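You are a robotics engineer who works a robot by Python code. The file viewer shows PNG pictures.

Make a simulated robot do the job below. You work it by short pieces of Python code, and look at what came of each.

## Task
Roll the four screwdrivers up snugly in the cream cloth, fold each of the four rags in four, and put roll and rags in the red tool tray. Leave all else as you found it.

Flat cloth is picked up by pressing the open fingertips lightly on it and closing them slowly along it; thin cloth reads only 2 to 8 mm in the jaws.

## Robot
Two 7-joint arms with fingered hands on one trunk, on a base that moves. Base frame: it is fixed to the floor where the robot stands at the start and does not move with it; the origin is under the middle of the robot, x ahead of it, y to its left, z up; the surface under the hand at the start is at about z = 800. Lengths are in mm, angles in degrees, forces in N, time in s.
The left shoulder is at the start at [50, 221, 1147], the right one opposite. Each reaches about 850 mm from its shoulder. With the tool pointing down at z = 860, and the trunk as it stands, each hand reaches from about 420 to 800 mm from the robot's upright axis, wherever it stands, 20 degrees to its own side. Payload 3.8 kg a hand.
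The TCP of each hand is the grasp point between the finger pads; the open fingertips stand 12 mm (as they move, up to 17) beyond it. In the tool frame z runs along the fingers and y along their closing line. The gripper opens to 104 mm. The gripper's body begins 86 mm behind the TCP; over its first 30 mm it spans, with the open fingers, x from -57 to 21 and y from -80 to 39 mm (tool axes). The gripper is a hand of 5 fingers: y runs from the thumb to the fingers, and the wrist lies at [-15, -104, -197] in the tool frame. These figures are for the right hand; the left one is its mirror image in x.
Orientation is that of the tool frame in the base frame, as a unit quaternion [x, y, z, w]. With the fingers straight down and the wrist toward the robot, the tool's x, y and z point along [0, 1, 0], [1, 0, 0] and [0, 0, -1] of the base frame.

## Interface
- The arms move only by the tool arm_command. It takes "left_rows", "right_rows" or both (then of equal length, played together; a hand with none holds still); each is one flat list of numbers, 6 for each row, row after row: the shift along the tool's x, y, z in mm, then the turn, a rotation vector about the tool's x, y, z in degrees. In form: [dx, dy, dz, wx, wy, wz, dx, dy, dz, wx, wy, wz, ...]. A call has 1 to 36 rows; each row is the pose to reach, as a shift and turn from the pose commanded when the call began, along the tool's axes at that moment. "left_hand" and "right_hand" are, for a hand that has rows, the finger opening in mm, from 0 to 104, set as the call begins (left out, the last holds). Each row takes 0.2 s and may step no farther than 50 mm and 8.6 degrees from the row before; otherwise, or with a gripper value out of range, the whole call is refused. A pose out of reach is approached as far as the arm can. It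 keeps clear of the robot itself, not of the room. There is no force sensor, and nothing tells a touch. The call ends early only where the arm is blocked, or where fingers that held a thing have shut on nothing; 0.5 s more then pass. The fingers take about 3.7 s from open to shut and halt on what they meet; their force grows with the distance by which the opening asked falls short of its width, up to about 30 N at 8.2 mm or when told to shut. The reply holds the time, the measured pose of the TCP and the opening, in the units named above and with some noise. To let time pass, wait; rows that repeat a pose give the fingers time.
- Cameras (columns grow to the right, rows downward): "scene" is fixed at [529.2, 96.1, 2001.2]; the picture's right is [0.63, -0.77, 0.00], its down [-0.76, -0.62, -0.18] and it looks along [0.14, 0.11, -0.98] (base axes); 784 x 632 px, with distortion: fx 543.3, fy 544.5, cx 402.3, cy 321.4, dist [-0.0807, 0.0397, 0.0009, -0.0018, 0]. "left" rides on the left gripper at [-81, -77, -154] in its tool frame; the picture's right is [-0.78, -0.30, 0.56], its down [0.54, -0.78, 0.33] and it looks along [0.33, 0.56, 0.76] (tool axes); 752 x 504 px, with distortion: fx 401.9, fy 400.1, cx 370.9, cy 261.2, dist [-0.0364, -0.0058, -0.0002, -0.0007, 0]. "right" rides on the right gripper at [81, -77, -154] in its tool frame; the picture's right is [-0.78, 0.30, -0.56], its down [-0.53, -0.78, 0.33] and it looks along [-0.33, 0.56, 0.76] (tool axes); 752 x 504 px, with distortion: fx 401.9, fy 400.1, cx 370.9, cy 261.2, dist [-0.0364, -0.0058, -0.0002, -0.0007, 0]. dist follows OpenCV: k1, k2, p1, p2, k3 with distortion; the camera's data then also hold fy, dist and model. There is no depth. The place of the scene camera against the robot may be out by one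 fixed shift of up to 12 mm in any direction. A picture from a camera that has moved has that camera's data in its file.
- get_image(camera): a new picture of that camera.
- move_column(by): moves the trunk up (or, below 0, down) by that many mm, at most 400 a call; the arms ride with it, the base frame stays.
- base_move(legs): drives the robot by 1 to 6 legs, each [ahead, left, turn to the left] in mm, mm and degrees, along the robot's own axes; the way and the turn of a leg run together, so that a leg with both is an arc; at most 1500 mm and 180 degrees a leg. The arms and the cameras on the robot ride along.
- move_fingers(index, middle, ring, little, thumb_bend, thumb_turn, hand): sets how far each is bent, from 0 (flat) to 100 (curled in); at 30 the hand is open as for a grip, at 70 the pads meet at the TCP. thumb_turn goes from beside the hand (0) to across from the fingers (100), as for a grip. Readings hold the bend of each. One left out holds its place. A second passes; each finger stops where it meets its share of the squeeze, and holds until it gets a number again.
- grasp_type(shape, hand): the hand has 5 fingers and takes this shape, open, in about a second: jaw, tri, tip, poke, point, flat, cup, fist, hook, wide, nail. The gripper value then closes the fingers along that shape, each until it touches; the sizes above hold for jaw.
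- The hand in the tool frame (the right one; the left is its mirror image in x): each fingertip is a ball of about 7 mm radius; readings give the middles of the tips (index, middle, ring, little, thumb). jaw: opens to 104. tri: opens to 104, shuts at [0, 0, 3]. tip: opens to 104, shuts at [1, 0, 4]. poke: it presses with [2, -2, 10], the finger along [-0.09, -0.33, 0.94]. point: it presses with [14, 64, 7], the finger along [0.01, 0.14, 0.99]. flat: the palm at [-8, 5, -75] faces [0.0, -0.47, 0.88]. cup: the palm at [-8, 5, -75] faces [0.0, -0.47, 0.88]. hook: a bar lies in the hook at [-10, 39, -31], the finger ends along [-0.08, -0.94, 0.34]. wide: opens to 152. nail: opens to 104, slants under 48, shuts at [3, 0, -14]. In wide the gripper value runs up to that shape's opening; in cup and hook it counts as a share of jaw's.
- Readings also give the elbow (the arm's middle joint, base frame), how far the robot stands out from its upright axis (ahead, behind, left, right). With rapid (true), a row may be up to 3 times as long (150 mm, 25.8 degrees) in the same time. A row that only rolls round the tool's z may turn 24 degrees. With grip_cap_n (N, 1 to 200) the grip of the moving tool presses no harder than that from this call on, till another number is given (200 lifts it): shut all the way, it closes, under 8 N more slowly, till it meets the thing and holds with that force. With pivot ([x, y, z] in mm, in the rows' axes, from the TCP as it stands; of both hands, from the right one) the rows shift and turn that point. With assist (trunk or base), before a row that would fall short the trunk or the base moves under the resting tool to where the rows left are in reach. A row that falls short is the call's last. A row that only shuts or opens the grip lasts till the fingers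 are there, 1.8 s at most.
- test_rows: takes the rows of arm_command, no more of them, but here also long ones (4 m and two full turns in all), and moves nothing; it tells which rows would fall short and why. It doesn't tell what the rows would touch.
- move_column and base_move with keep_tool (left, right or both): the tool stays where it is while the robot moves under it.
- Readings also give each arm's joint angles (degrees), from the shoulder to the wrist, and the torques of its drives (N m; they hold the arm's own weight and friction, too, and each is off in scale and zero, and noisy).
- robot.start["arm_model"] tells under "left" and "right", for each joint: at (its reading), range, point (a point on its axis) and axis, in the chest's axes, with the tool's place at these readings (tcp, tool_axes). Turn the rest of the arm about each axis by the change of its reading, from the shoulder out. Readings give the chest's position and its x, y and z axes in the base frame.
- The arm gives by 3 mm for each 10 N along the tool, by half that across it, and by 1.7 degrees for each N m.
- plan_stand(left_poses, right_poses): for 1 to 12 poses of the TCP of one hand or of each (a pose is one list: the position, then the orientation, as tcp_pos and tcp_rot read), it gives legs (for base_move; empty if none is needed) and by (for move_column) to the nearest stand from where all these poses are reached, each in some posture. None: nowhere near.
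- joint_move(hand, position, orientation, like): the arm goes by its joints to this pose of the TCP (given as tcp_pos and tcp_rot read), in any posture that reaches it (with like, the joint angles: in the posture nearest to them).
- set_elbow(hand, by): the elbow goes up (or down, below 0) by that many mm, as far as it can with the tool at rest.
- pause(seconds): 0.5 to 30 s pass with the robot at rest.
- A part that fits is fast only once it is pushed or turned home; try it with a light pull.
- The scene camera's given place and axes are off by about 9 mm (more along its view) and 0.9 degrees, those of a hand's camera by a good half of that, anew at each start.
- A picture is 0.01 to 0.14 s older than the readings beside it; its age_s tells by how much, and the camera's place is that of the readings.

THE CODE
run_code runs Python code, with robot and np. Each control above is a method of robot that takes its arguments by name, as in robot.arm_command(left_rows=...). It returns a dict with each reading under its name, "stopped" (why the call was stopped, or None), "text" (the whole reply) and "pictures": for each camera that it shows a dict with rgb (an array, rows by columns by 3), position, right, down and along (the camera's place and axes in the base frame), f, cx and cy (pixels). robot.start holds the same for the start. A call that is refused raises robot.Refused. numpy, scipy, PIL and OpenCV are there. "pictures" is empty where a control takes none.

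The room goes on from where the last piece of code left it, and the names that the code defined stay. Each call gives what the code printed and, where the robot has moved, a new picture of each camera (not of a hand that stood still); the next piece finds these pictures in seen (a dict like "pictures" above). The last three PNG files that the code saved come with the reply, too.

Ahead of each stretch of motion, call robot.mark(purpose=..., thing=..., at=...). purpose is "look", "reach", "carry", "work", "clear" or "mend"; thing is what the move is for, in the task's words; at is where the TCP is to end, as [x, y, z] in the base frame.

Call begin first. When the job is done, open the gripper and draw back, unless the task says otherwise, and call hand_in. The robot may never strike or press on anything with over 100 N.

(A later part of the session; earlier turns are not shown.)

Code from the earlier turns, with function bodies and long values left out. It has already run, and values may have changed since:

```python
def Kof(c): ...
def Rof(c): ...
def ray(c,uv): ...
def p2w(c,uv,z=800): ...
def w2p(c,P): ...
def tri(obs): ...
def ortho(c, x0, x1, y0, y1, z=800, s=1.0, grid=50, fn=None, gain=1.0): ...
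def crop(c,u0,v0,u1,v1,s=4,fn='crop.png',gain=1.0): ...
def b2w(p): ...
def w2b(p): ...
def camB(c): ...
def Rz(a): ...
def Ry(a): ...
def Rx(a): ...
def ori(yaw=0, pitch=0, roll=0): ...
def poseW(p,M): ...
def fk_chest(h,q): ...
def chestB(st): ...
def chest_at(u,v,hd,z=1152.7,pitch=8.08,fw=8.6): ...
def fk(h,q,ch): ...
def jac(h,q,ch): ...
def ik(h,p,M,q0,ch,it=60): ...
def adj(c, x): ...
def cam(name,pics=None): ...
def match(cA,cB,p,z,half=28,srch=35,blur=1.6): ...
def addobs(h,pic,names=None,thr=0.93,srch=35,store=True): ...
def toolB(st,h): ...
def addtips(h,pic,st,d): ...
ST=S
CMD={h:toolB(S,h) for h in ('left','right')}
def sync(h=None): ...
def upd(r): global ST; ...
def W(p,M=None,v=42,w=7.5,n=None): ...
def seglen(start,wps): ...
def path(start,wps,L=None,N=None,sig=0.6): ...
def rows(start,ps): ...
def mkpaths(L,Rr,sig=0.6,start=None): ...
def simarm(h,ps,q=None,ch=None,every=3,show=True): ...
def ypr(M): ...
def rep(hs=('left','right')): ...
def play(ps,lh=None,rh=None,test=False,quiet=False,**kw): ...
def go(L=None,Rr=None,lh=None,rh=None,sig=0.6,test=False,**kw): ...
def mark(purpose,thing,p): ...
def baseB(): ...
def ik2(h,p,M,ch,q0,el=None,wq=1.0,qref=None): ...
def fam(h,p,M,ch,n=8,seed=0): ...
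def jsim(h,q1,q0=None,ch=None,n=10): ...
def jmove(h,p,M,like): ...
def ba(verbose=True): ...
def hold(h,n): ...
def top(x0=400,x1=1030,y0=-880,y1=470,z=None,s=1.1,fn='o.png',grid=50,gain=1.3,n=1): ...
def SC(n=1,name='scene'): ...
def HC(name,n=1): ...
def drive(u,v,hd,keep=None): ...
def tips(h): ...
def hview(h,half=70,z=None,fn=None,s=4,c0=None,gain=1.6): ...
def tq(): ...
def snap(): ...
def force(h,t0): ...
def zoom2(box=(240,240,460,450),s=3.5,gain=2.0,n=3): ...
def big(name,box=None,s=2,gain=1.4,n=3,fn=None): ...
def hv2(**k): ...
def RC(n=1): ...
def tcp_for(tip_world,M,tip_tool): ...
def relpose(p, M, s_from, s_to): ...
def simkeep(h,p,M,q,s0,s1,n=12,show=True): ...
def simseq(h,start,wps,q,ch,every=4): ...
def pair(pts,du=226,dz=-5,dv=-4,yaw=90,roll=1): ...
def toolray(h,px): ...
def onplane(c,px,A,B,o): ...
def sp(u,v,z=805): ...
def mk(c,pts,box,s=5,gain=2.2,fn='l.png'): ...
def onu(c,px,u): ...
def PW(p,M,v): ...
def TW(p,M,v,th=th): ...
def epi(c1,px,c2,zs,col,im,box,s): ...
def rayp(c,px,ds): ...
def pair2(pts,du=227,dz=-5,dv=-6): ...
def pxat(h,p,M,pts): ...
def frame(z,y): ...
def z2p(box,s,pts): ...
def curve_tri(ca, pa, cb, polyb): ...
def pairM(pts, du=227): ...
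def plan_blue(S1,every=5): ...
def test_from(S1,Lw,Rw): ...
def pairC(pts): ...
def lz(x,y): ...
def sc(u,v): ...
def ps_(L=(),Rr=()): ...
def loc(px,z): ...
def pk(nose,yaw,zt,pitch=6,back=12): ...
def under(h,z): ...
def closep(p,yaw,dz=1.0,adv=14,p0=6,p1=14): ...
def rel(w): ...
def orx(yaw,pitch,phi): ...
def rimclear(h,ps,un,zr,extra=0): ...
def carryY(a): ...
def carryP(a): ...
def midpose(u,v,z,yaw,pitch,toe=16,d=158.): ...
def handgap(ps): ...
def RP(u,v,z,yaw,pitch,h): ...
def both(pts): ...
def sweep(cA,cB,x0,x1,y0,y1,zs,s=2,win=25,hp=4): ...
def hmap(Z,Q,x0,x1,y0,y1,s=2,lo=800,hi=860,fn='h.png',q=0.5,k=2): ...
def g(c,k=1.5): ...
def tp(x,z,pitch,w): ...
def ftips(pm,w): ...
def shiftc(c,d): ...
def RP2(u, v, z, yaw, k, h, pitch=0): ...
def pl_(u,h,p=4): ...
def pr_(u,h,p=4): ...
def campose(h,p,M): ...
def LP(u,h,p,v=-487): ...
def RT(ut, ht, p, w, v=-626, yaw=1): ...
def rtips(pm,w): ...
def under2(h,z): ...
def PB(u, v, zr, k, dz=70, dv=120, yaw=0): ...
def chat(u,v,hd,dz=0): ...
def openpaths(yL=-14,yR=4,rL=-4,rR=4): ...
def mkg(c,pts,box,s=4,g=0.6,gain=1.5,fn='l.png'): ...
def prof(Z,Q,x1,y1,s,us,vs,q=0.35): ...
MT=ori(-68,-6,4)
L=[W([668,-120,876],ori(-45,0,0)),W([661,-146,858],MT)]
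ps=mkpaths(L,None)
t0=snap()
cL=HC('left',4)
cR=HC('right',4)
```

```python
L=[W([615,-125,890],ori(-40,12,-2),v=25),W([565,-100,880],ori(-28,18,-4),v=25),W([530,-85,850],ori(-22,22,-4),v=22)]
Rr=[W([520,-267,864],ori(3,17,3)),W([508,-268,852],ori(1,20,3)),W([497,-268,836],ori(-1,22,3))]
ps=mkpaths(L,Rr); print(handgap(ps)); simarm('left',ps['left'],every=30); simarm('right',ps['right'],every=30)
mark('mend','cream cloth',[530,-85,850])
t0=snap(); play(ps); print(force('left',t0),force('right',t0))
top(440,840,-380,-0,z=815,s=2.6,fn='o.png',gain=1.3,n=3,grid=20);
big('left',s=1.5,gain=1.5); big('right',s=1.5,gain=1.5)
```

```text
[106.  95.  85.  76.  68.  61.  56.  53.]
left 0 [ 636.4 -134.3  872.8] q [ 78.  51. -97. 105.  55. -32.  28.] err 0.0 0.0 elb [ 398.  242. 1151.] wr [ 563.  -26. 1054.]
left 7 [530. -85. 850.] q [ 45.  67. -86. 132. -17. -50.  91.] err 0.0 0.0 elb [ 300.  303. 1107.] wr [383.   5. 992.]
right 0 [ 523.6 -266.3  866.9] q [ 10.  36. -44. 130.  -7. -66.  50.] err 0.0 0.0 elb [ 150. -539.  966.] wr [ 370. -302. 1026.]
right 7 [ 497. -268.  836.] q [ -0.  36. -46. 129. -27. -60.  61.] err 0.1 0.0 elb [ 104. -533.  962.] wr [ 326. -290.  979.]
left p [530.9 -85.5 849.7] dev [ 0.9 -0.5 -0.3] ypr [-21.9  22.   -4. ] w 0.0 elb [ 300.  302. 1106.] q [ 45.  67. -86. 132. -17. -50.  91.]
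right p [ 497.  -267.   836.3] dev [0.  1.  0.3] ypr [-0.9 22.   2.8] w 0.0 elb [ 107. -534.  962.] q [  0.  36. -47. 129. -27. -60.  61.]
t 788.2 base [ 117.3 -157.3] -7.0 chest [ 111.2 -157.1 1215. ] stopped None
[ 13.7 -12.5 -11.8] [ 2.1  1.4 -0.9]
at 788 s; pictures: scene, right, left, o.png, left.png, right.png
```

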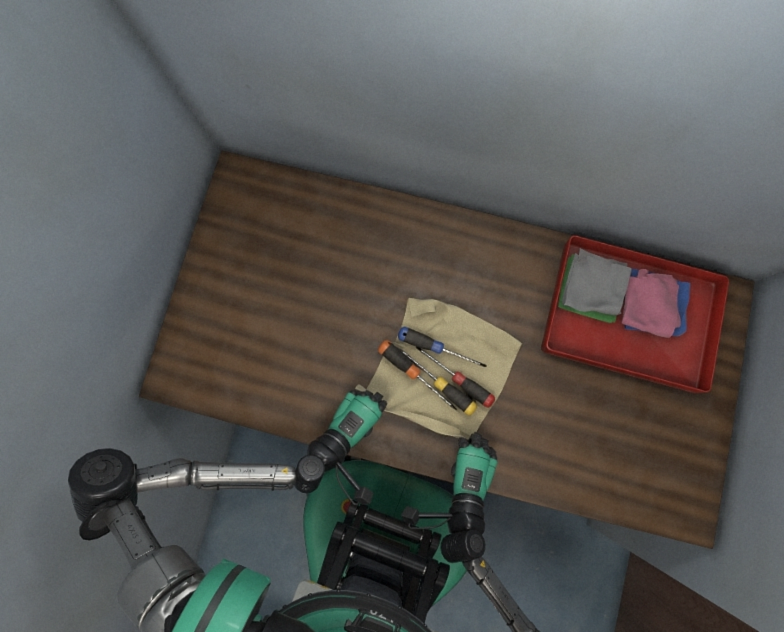

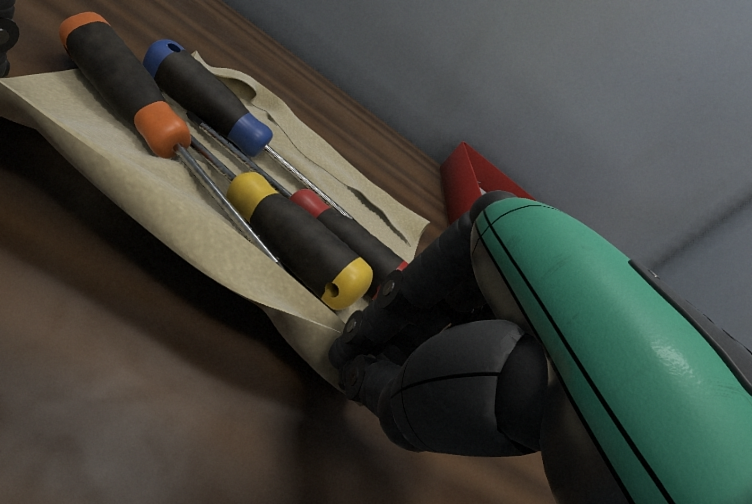

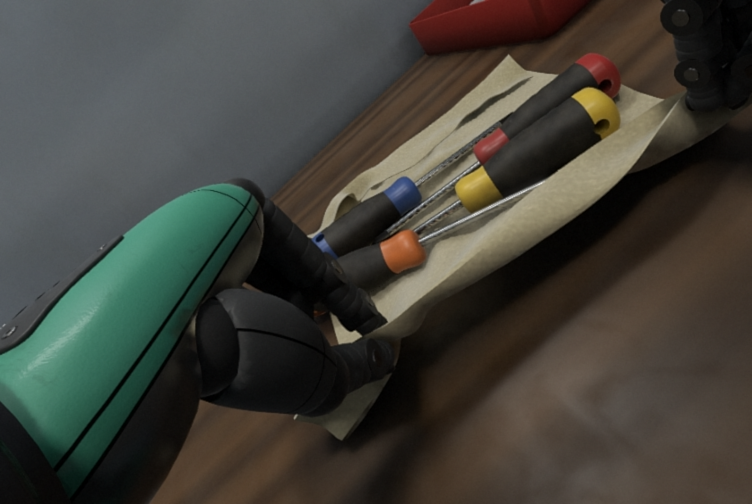

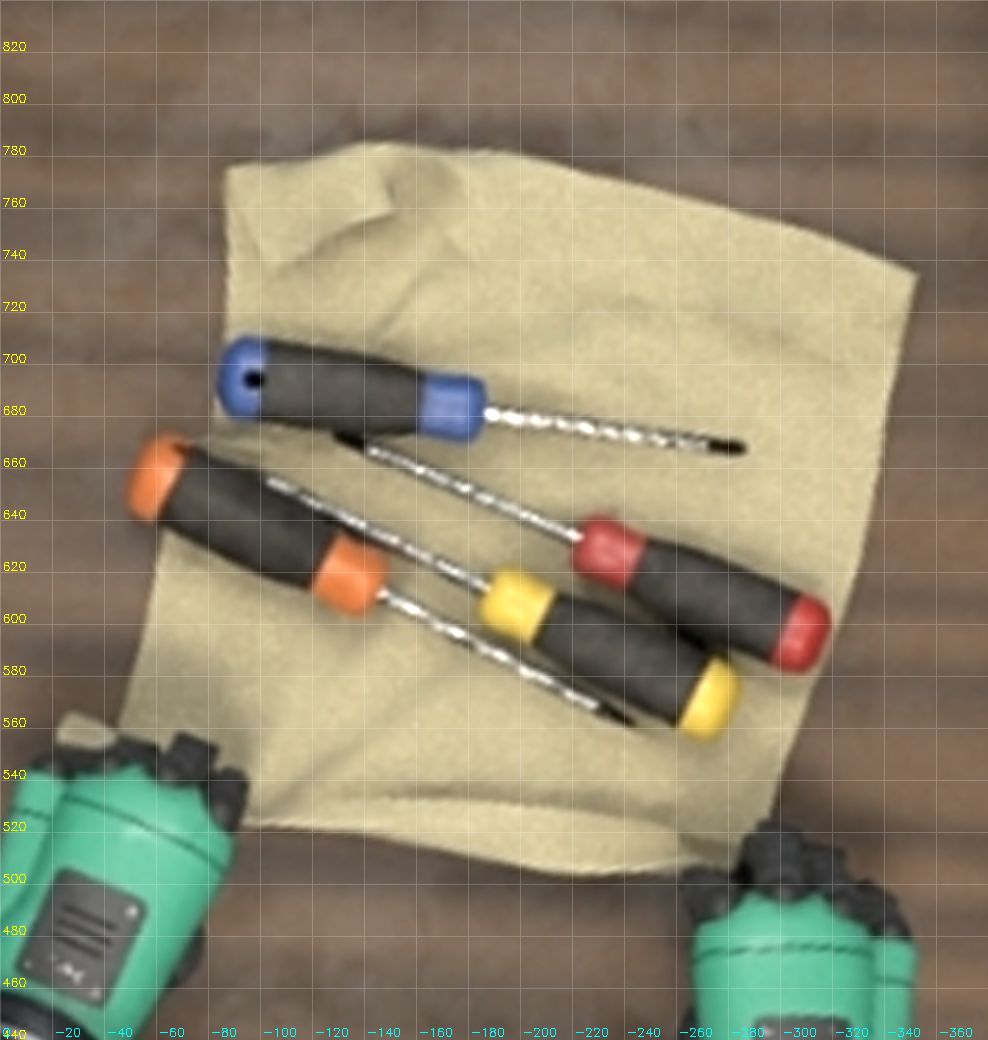

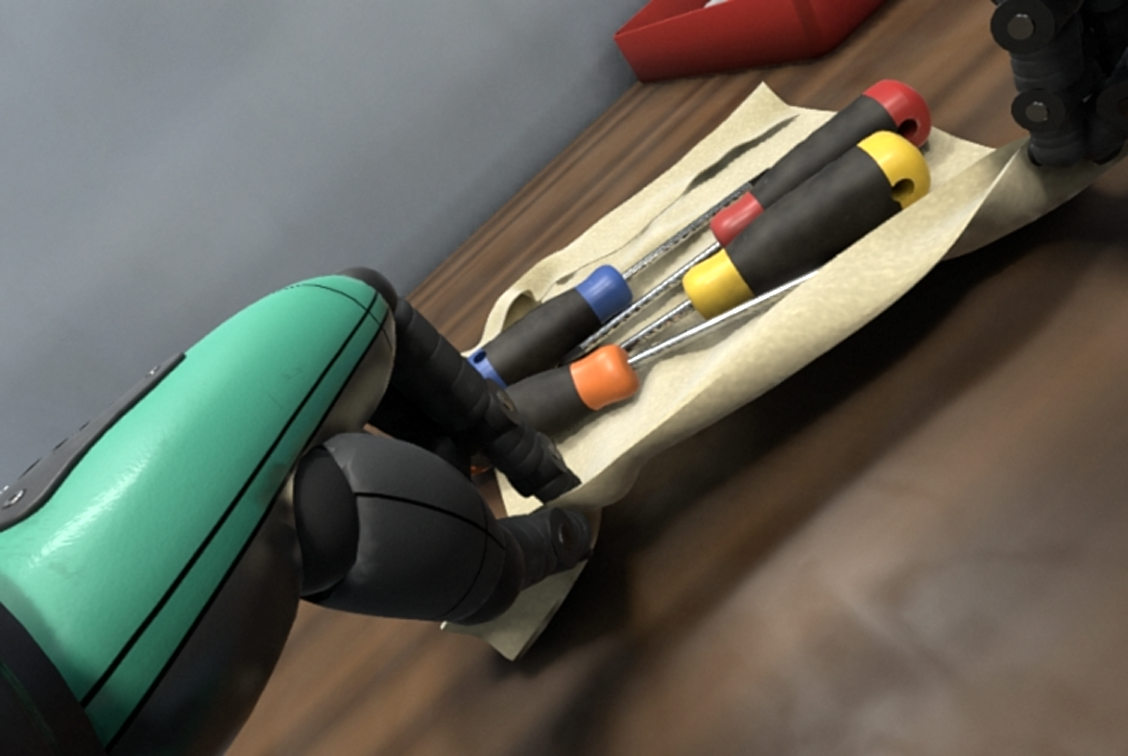

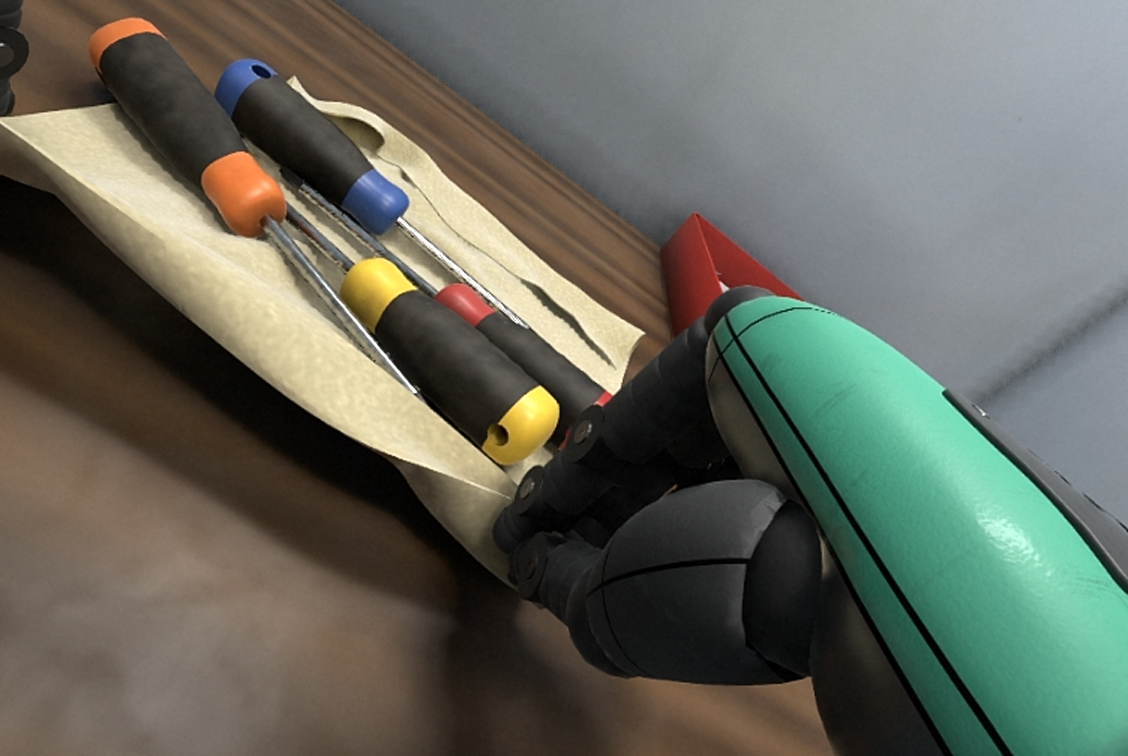

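```python
L=[W([524,-81,830],ori(-22,18,-4),v=14),W([520,-79,816],ori(-22,14,-4),v=10)]
Rr=[W([493,-268,822],ori(-2,18,3)),W([490,-268,811],ori(-3,14,3))]
ps=mkpaths(L,Rr); print(handgap(ps)); play(ps,test=True)
```

```text
[52. 50. 48. 46.]
4 rows: every row is in reach
left fingertips at the last pose, as now bent (base frame): [[509.0, 148.0, 813.0], [486.0, 162.0, 871.0], [483.0, 179.0, 877.0], [481.0, 191.0, 881.0], [496.0, 150.0, 810.0]]
right fingertips at the last pose, as now bent (base frame): [[556.0, -29.0, 809.0], [565.0, -44.0, 807.0], [568.0, -58.0, 810.0], [572.0, -74.0, 821.0], [554.0, -37.0, 808.0]]
at 788 s; pictures: scene
```

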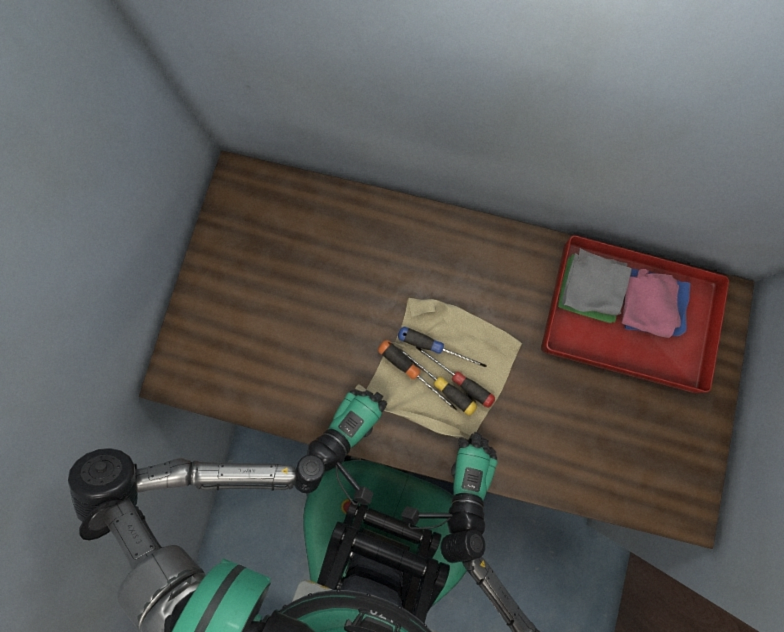

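```python
play(ps)
top(440,840,-380,-0,z=805,s=2.6,fn='o.png',gain=1.3,n=3,grid=20);
cL=HC('left',4); mkg(cL,[],(260,60,752,504),s=2.2,gain=1.2,g=0.7,fn='l.png');
cR=HC('right',4); mkg(cR,[],(0,0,460,440),s=2.2,gain=1.2,g=0.7,fn='r.png');
```

```text
left p [520.5 -79.8 815.9] dev [ 0.5 -0.8 -0.1] ypr [-21.9  14.   -3.8] w 0.0 elb [ 306.  297. 1101.] q [ 46.  65. -87. 129.  -7. -49.  85.]
right p [ 489.8 -267.1  811.4] dev [-0.2  0.9  0.4] ypr [-2.9 13.9  3.1] w 0.0 elb [ 115. -524.  956.] q [  2.  33. -47. 126. -19. -65.  58.]
t 789.5 base [ 117.3 -157.2] -7.0 chest [ 111.2 -157.1 1215. ] stopped None
at 789 s; pictures: scene, right, left, o.png, l.png, r.png
```

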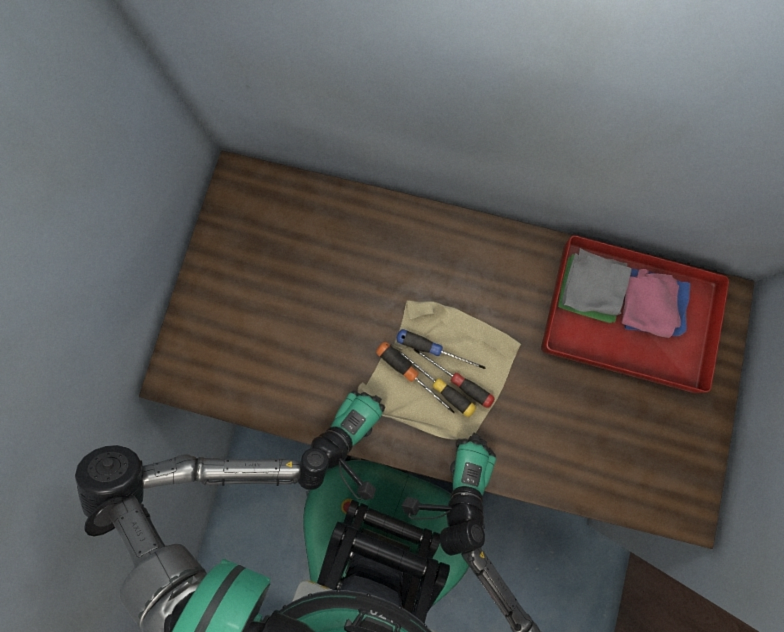

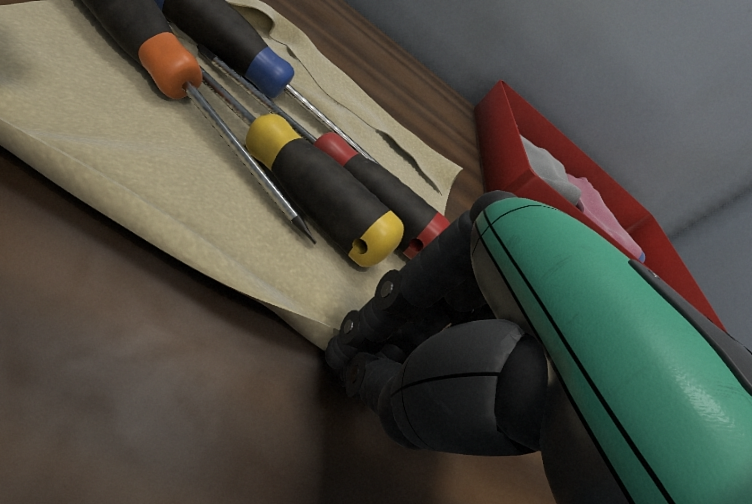

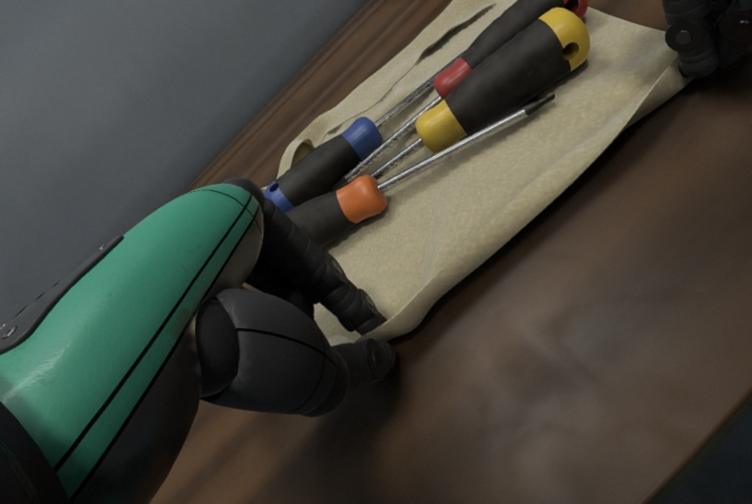

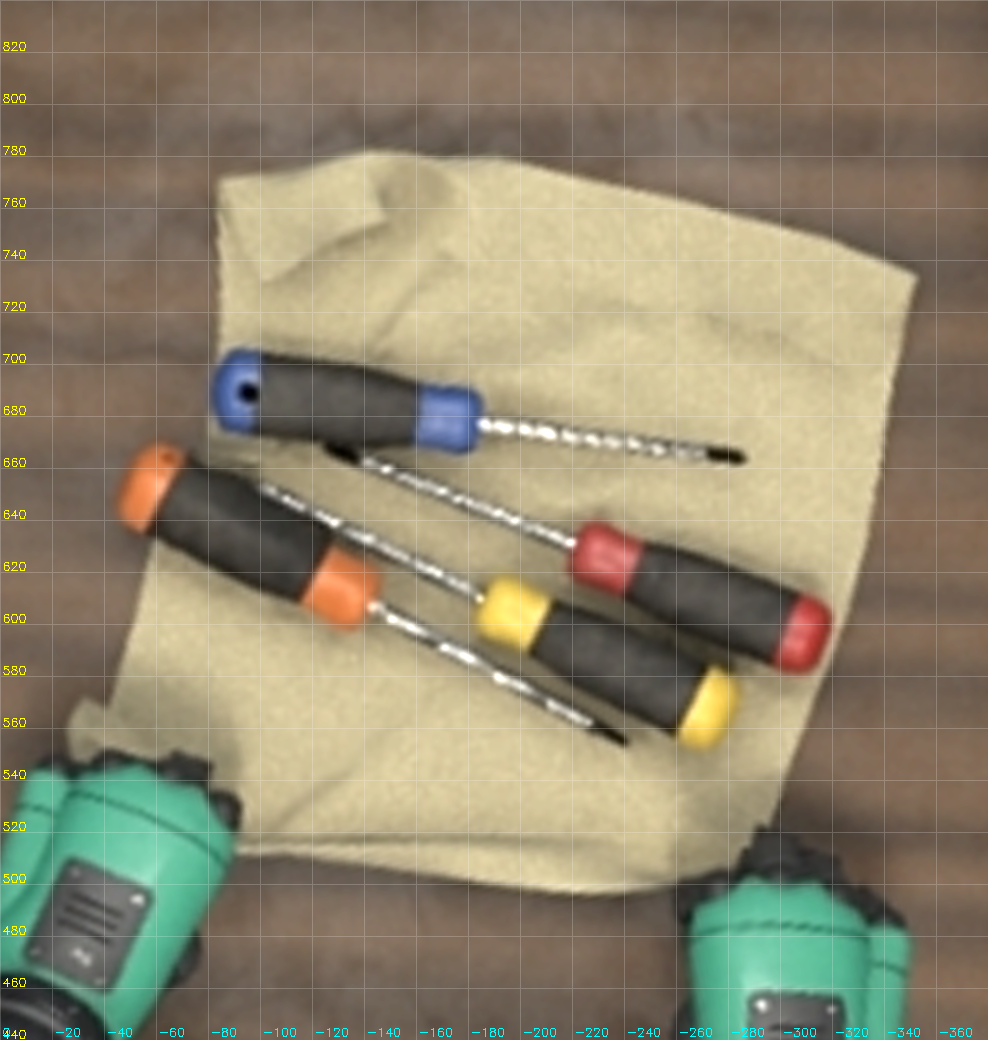

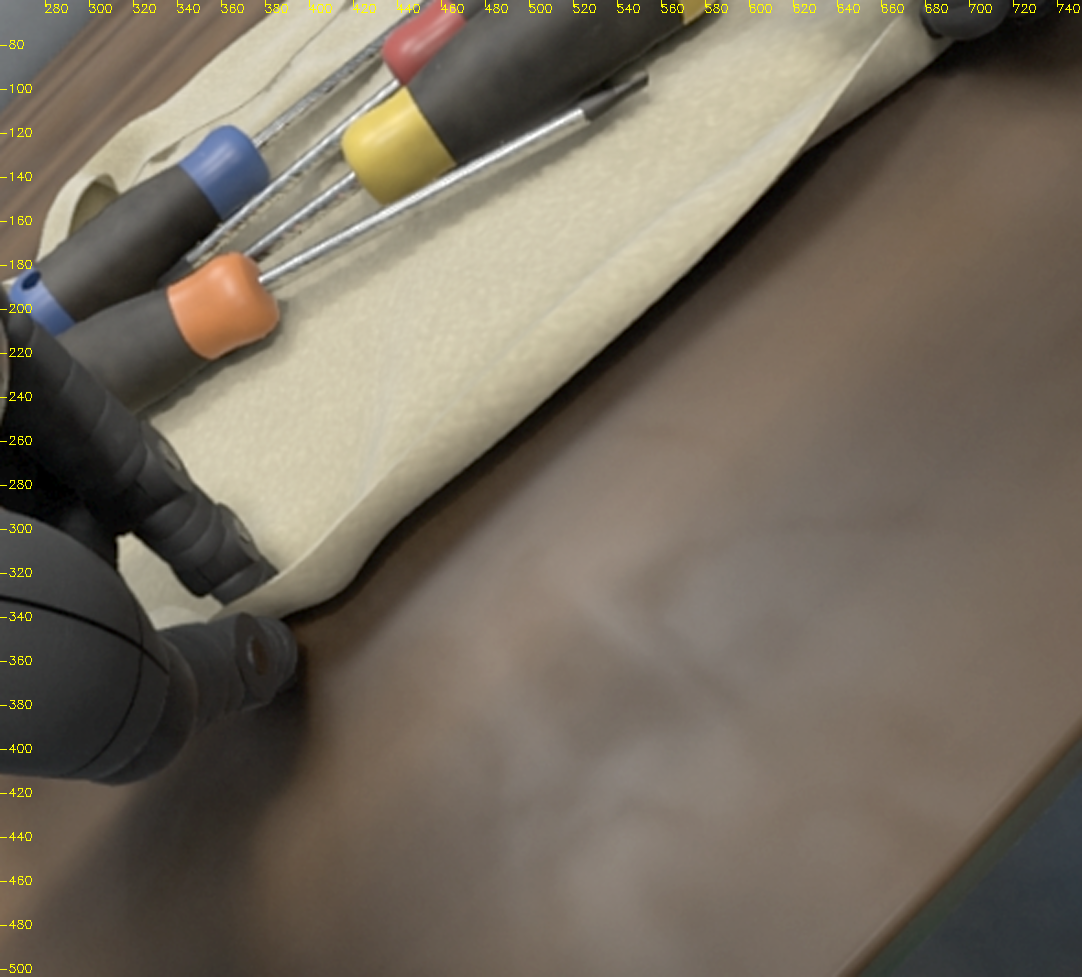

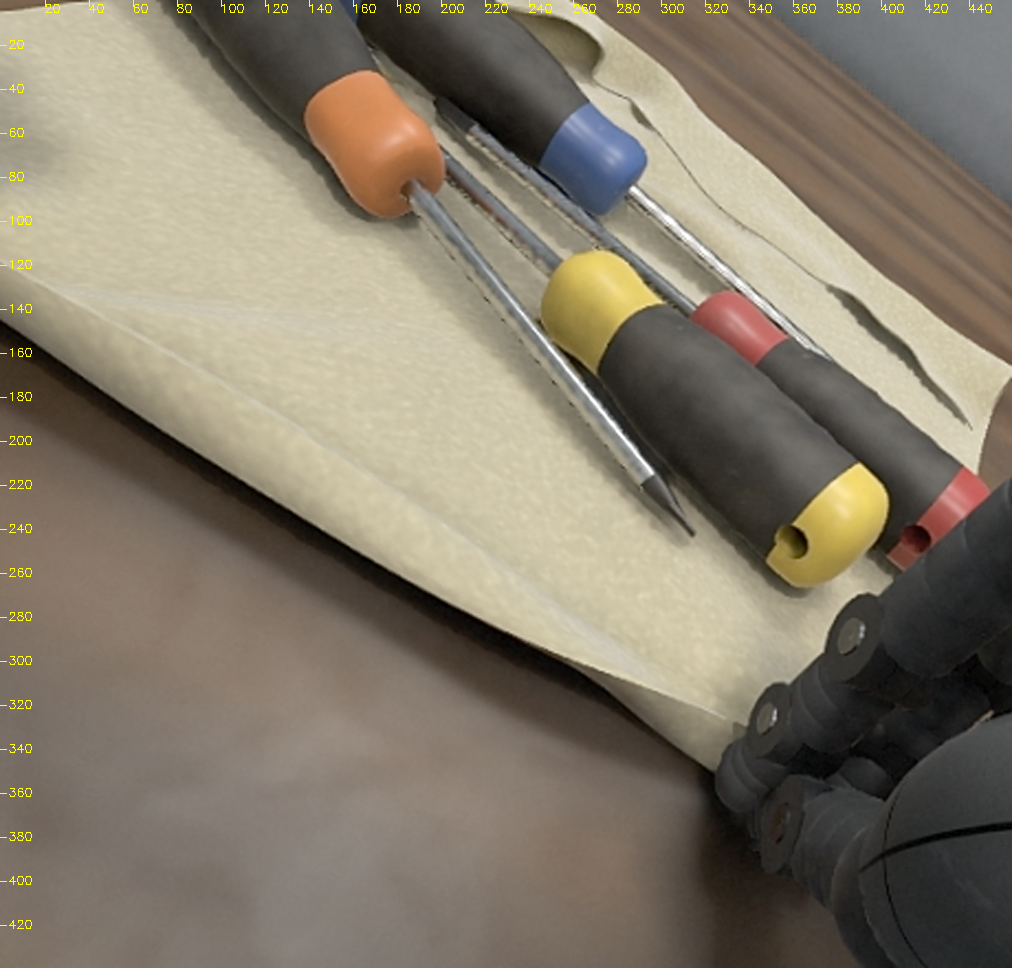

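```python
p=CMD['left'][0]
mark('mend','screwdrivers',[630,-20,900])
go(L=[W(p+[-2,0,2],None,n=2),W(p+[-4,0,14],None,n=2),W(p+[5,8,55],ori(-22,12,-4),v=25),W([620,-15,900],ori(-18,6,-4),v=38)],lh=36)
top(440,840,-380,-0,z=805,s=2.6,fn='o.png',gain=1.3,n=3,grid=20);
cL=HC('left',6); mkg(cL,[],(300,0,752,504),s=2.4,gain=1.3,g=1.0,fn='l.png');
```

```text
left p [620.1 -14.7 899.9] dev [ 0.1  0.3 -0.1] ypr [-18.1   6.   -4.4] w 37.8 elb [ 319.  309. 1157.] q [ 66.  71. -82. 121.  39. -46.  58.]
t 793.1 base [ 117.3 -157.2] -7.0 chest [ 111.1 -156.9 1215.1] stopped None
at 793 s; pictures: scene, left, o.png, l.png
```

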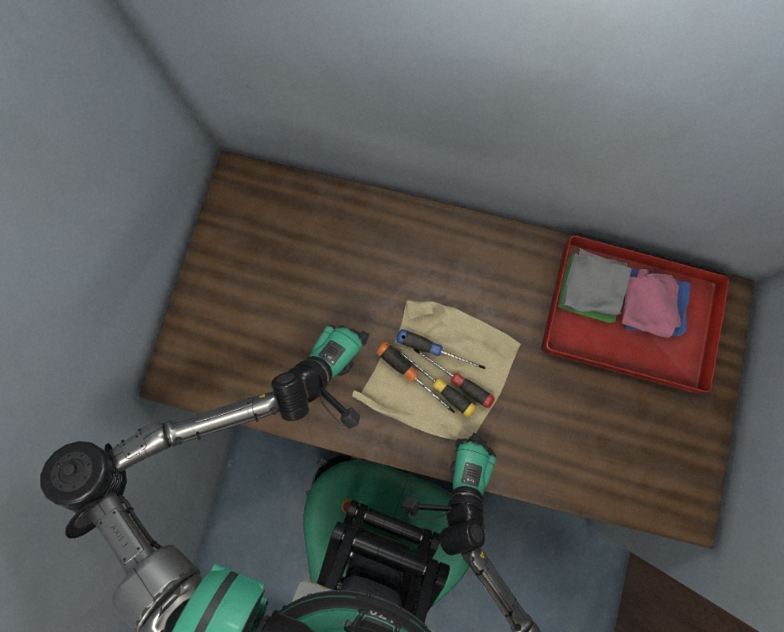

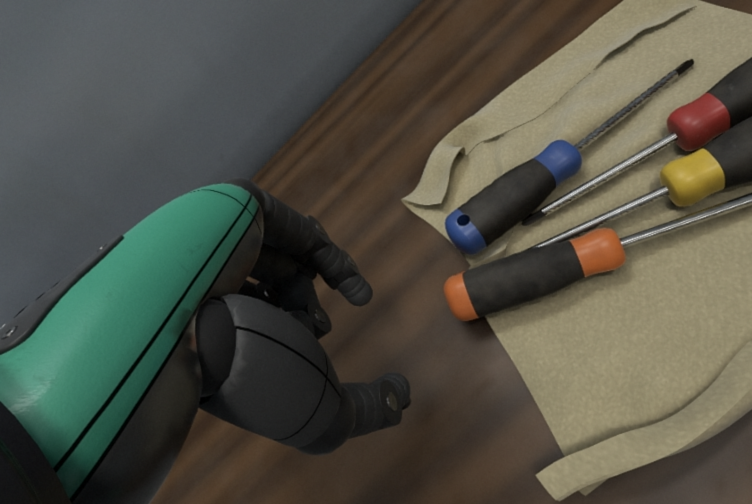

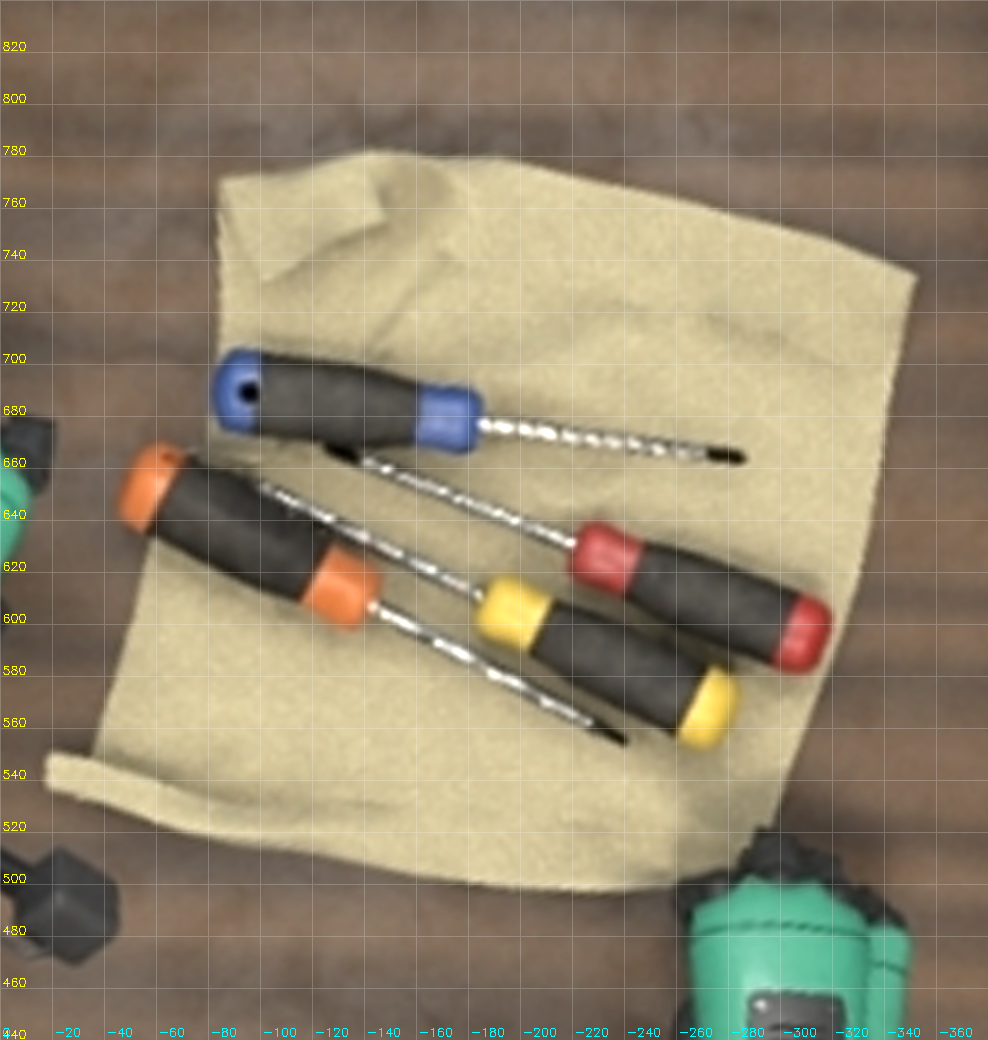

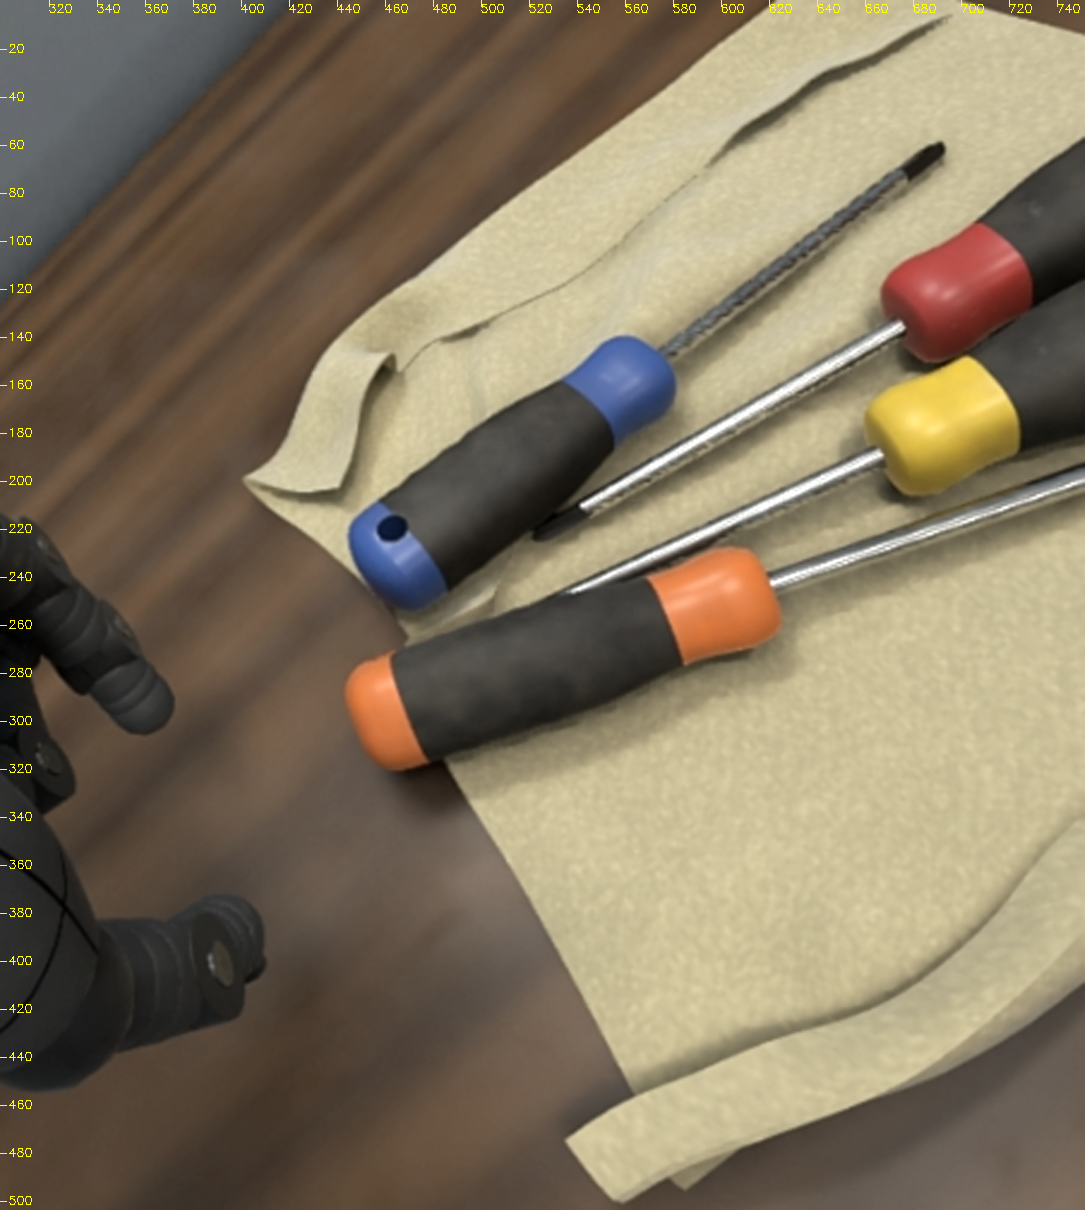

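```python
cL=HC('left',10); mkg(cL,[],(500,320,752,504),s=5,gain=1.6,g=1.4,fn='l.png');
cR=HC('right',10); mkg(cR,[],(0,60,380,400),s=3.4,gain=1.7,g=1.4,fn='r.png');
```

```text
at 793 s; pictures: l.png, r.png
```

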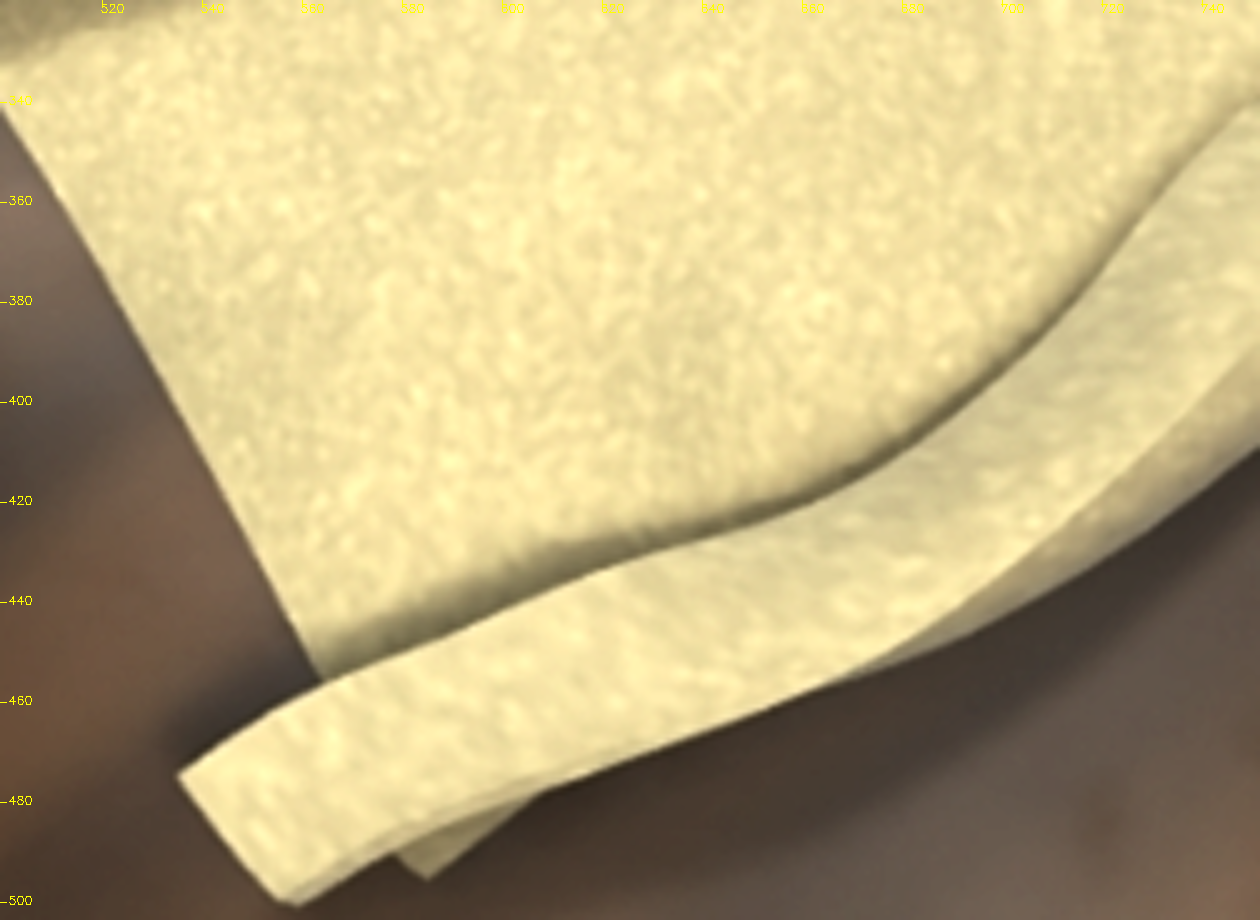

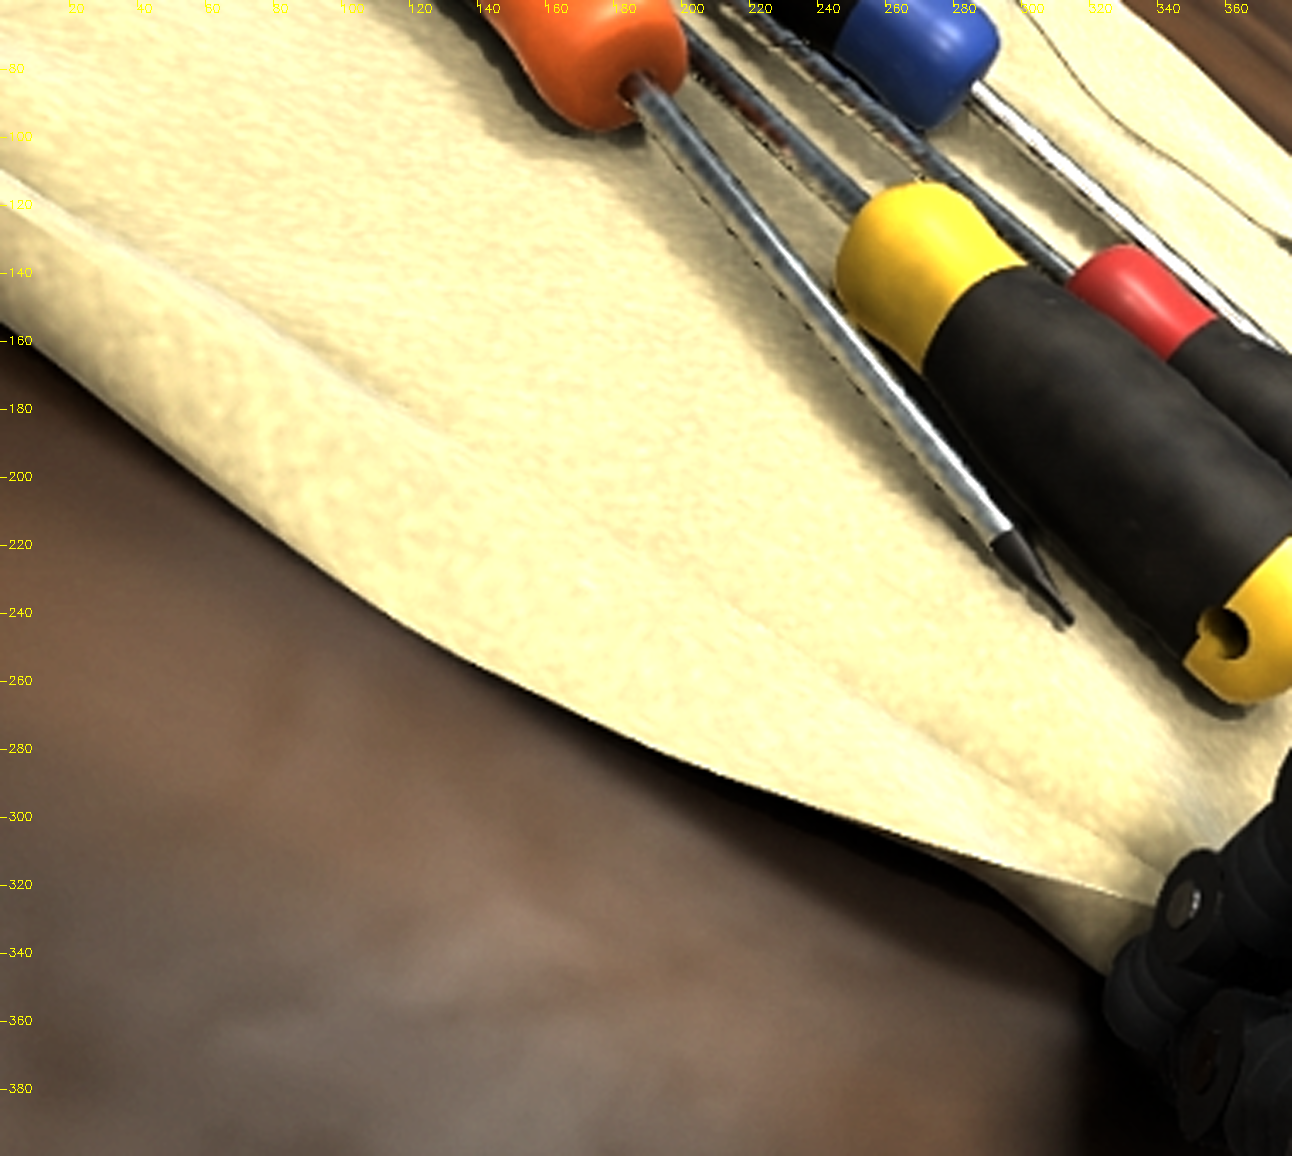

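```python
cS=cam('scene',{'scene':SC(6)})
ortho(cL,540,730,-300,-20,z=819,s=4,grid=20,fn='l.png',gain=1.5)
ortho(cS,540,730,-340,-20,z=819,s=4,grid=20,fn='o.png',gain=1.3)
ortho(cR,520,700,-340,-100,z=814,s=4,grid=20,fn='r.png',gain=1.5);
```

```text
at 793 s; pictures: l.png, o.png, r.png
```

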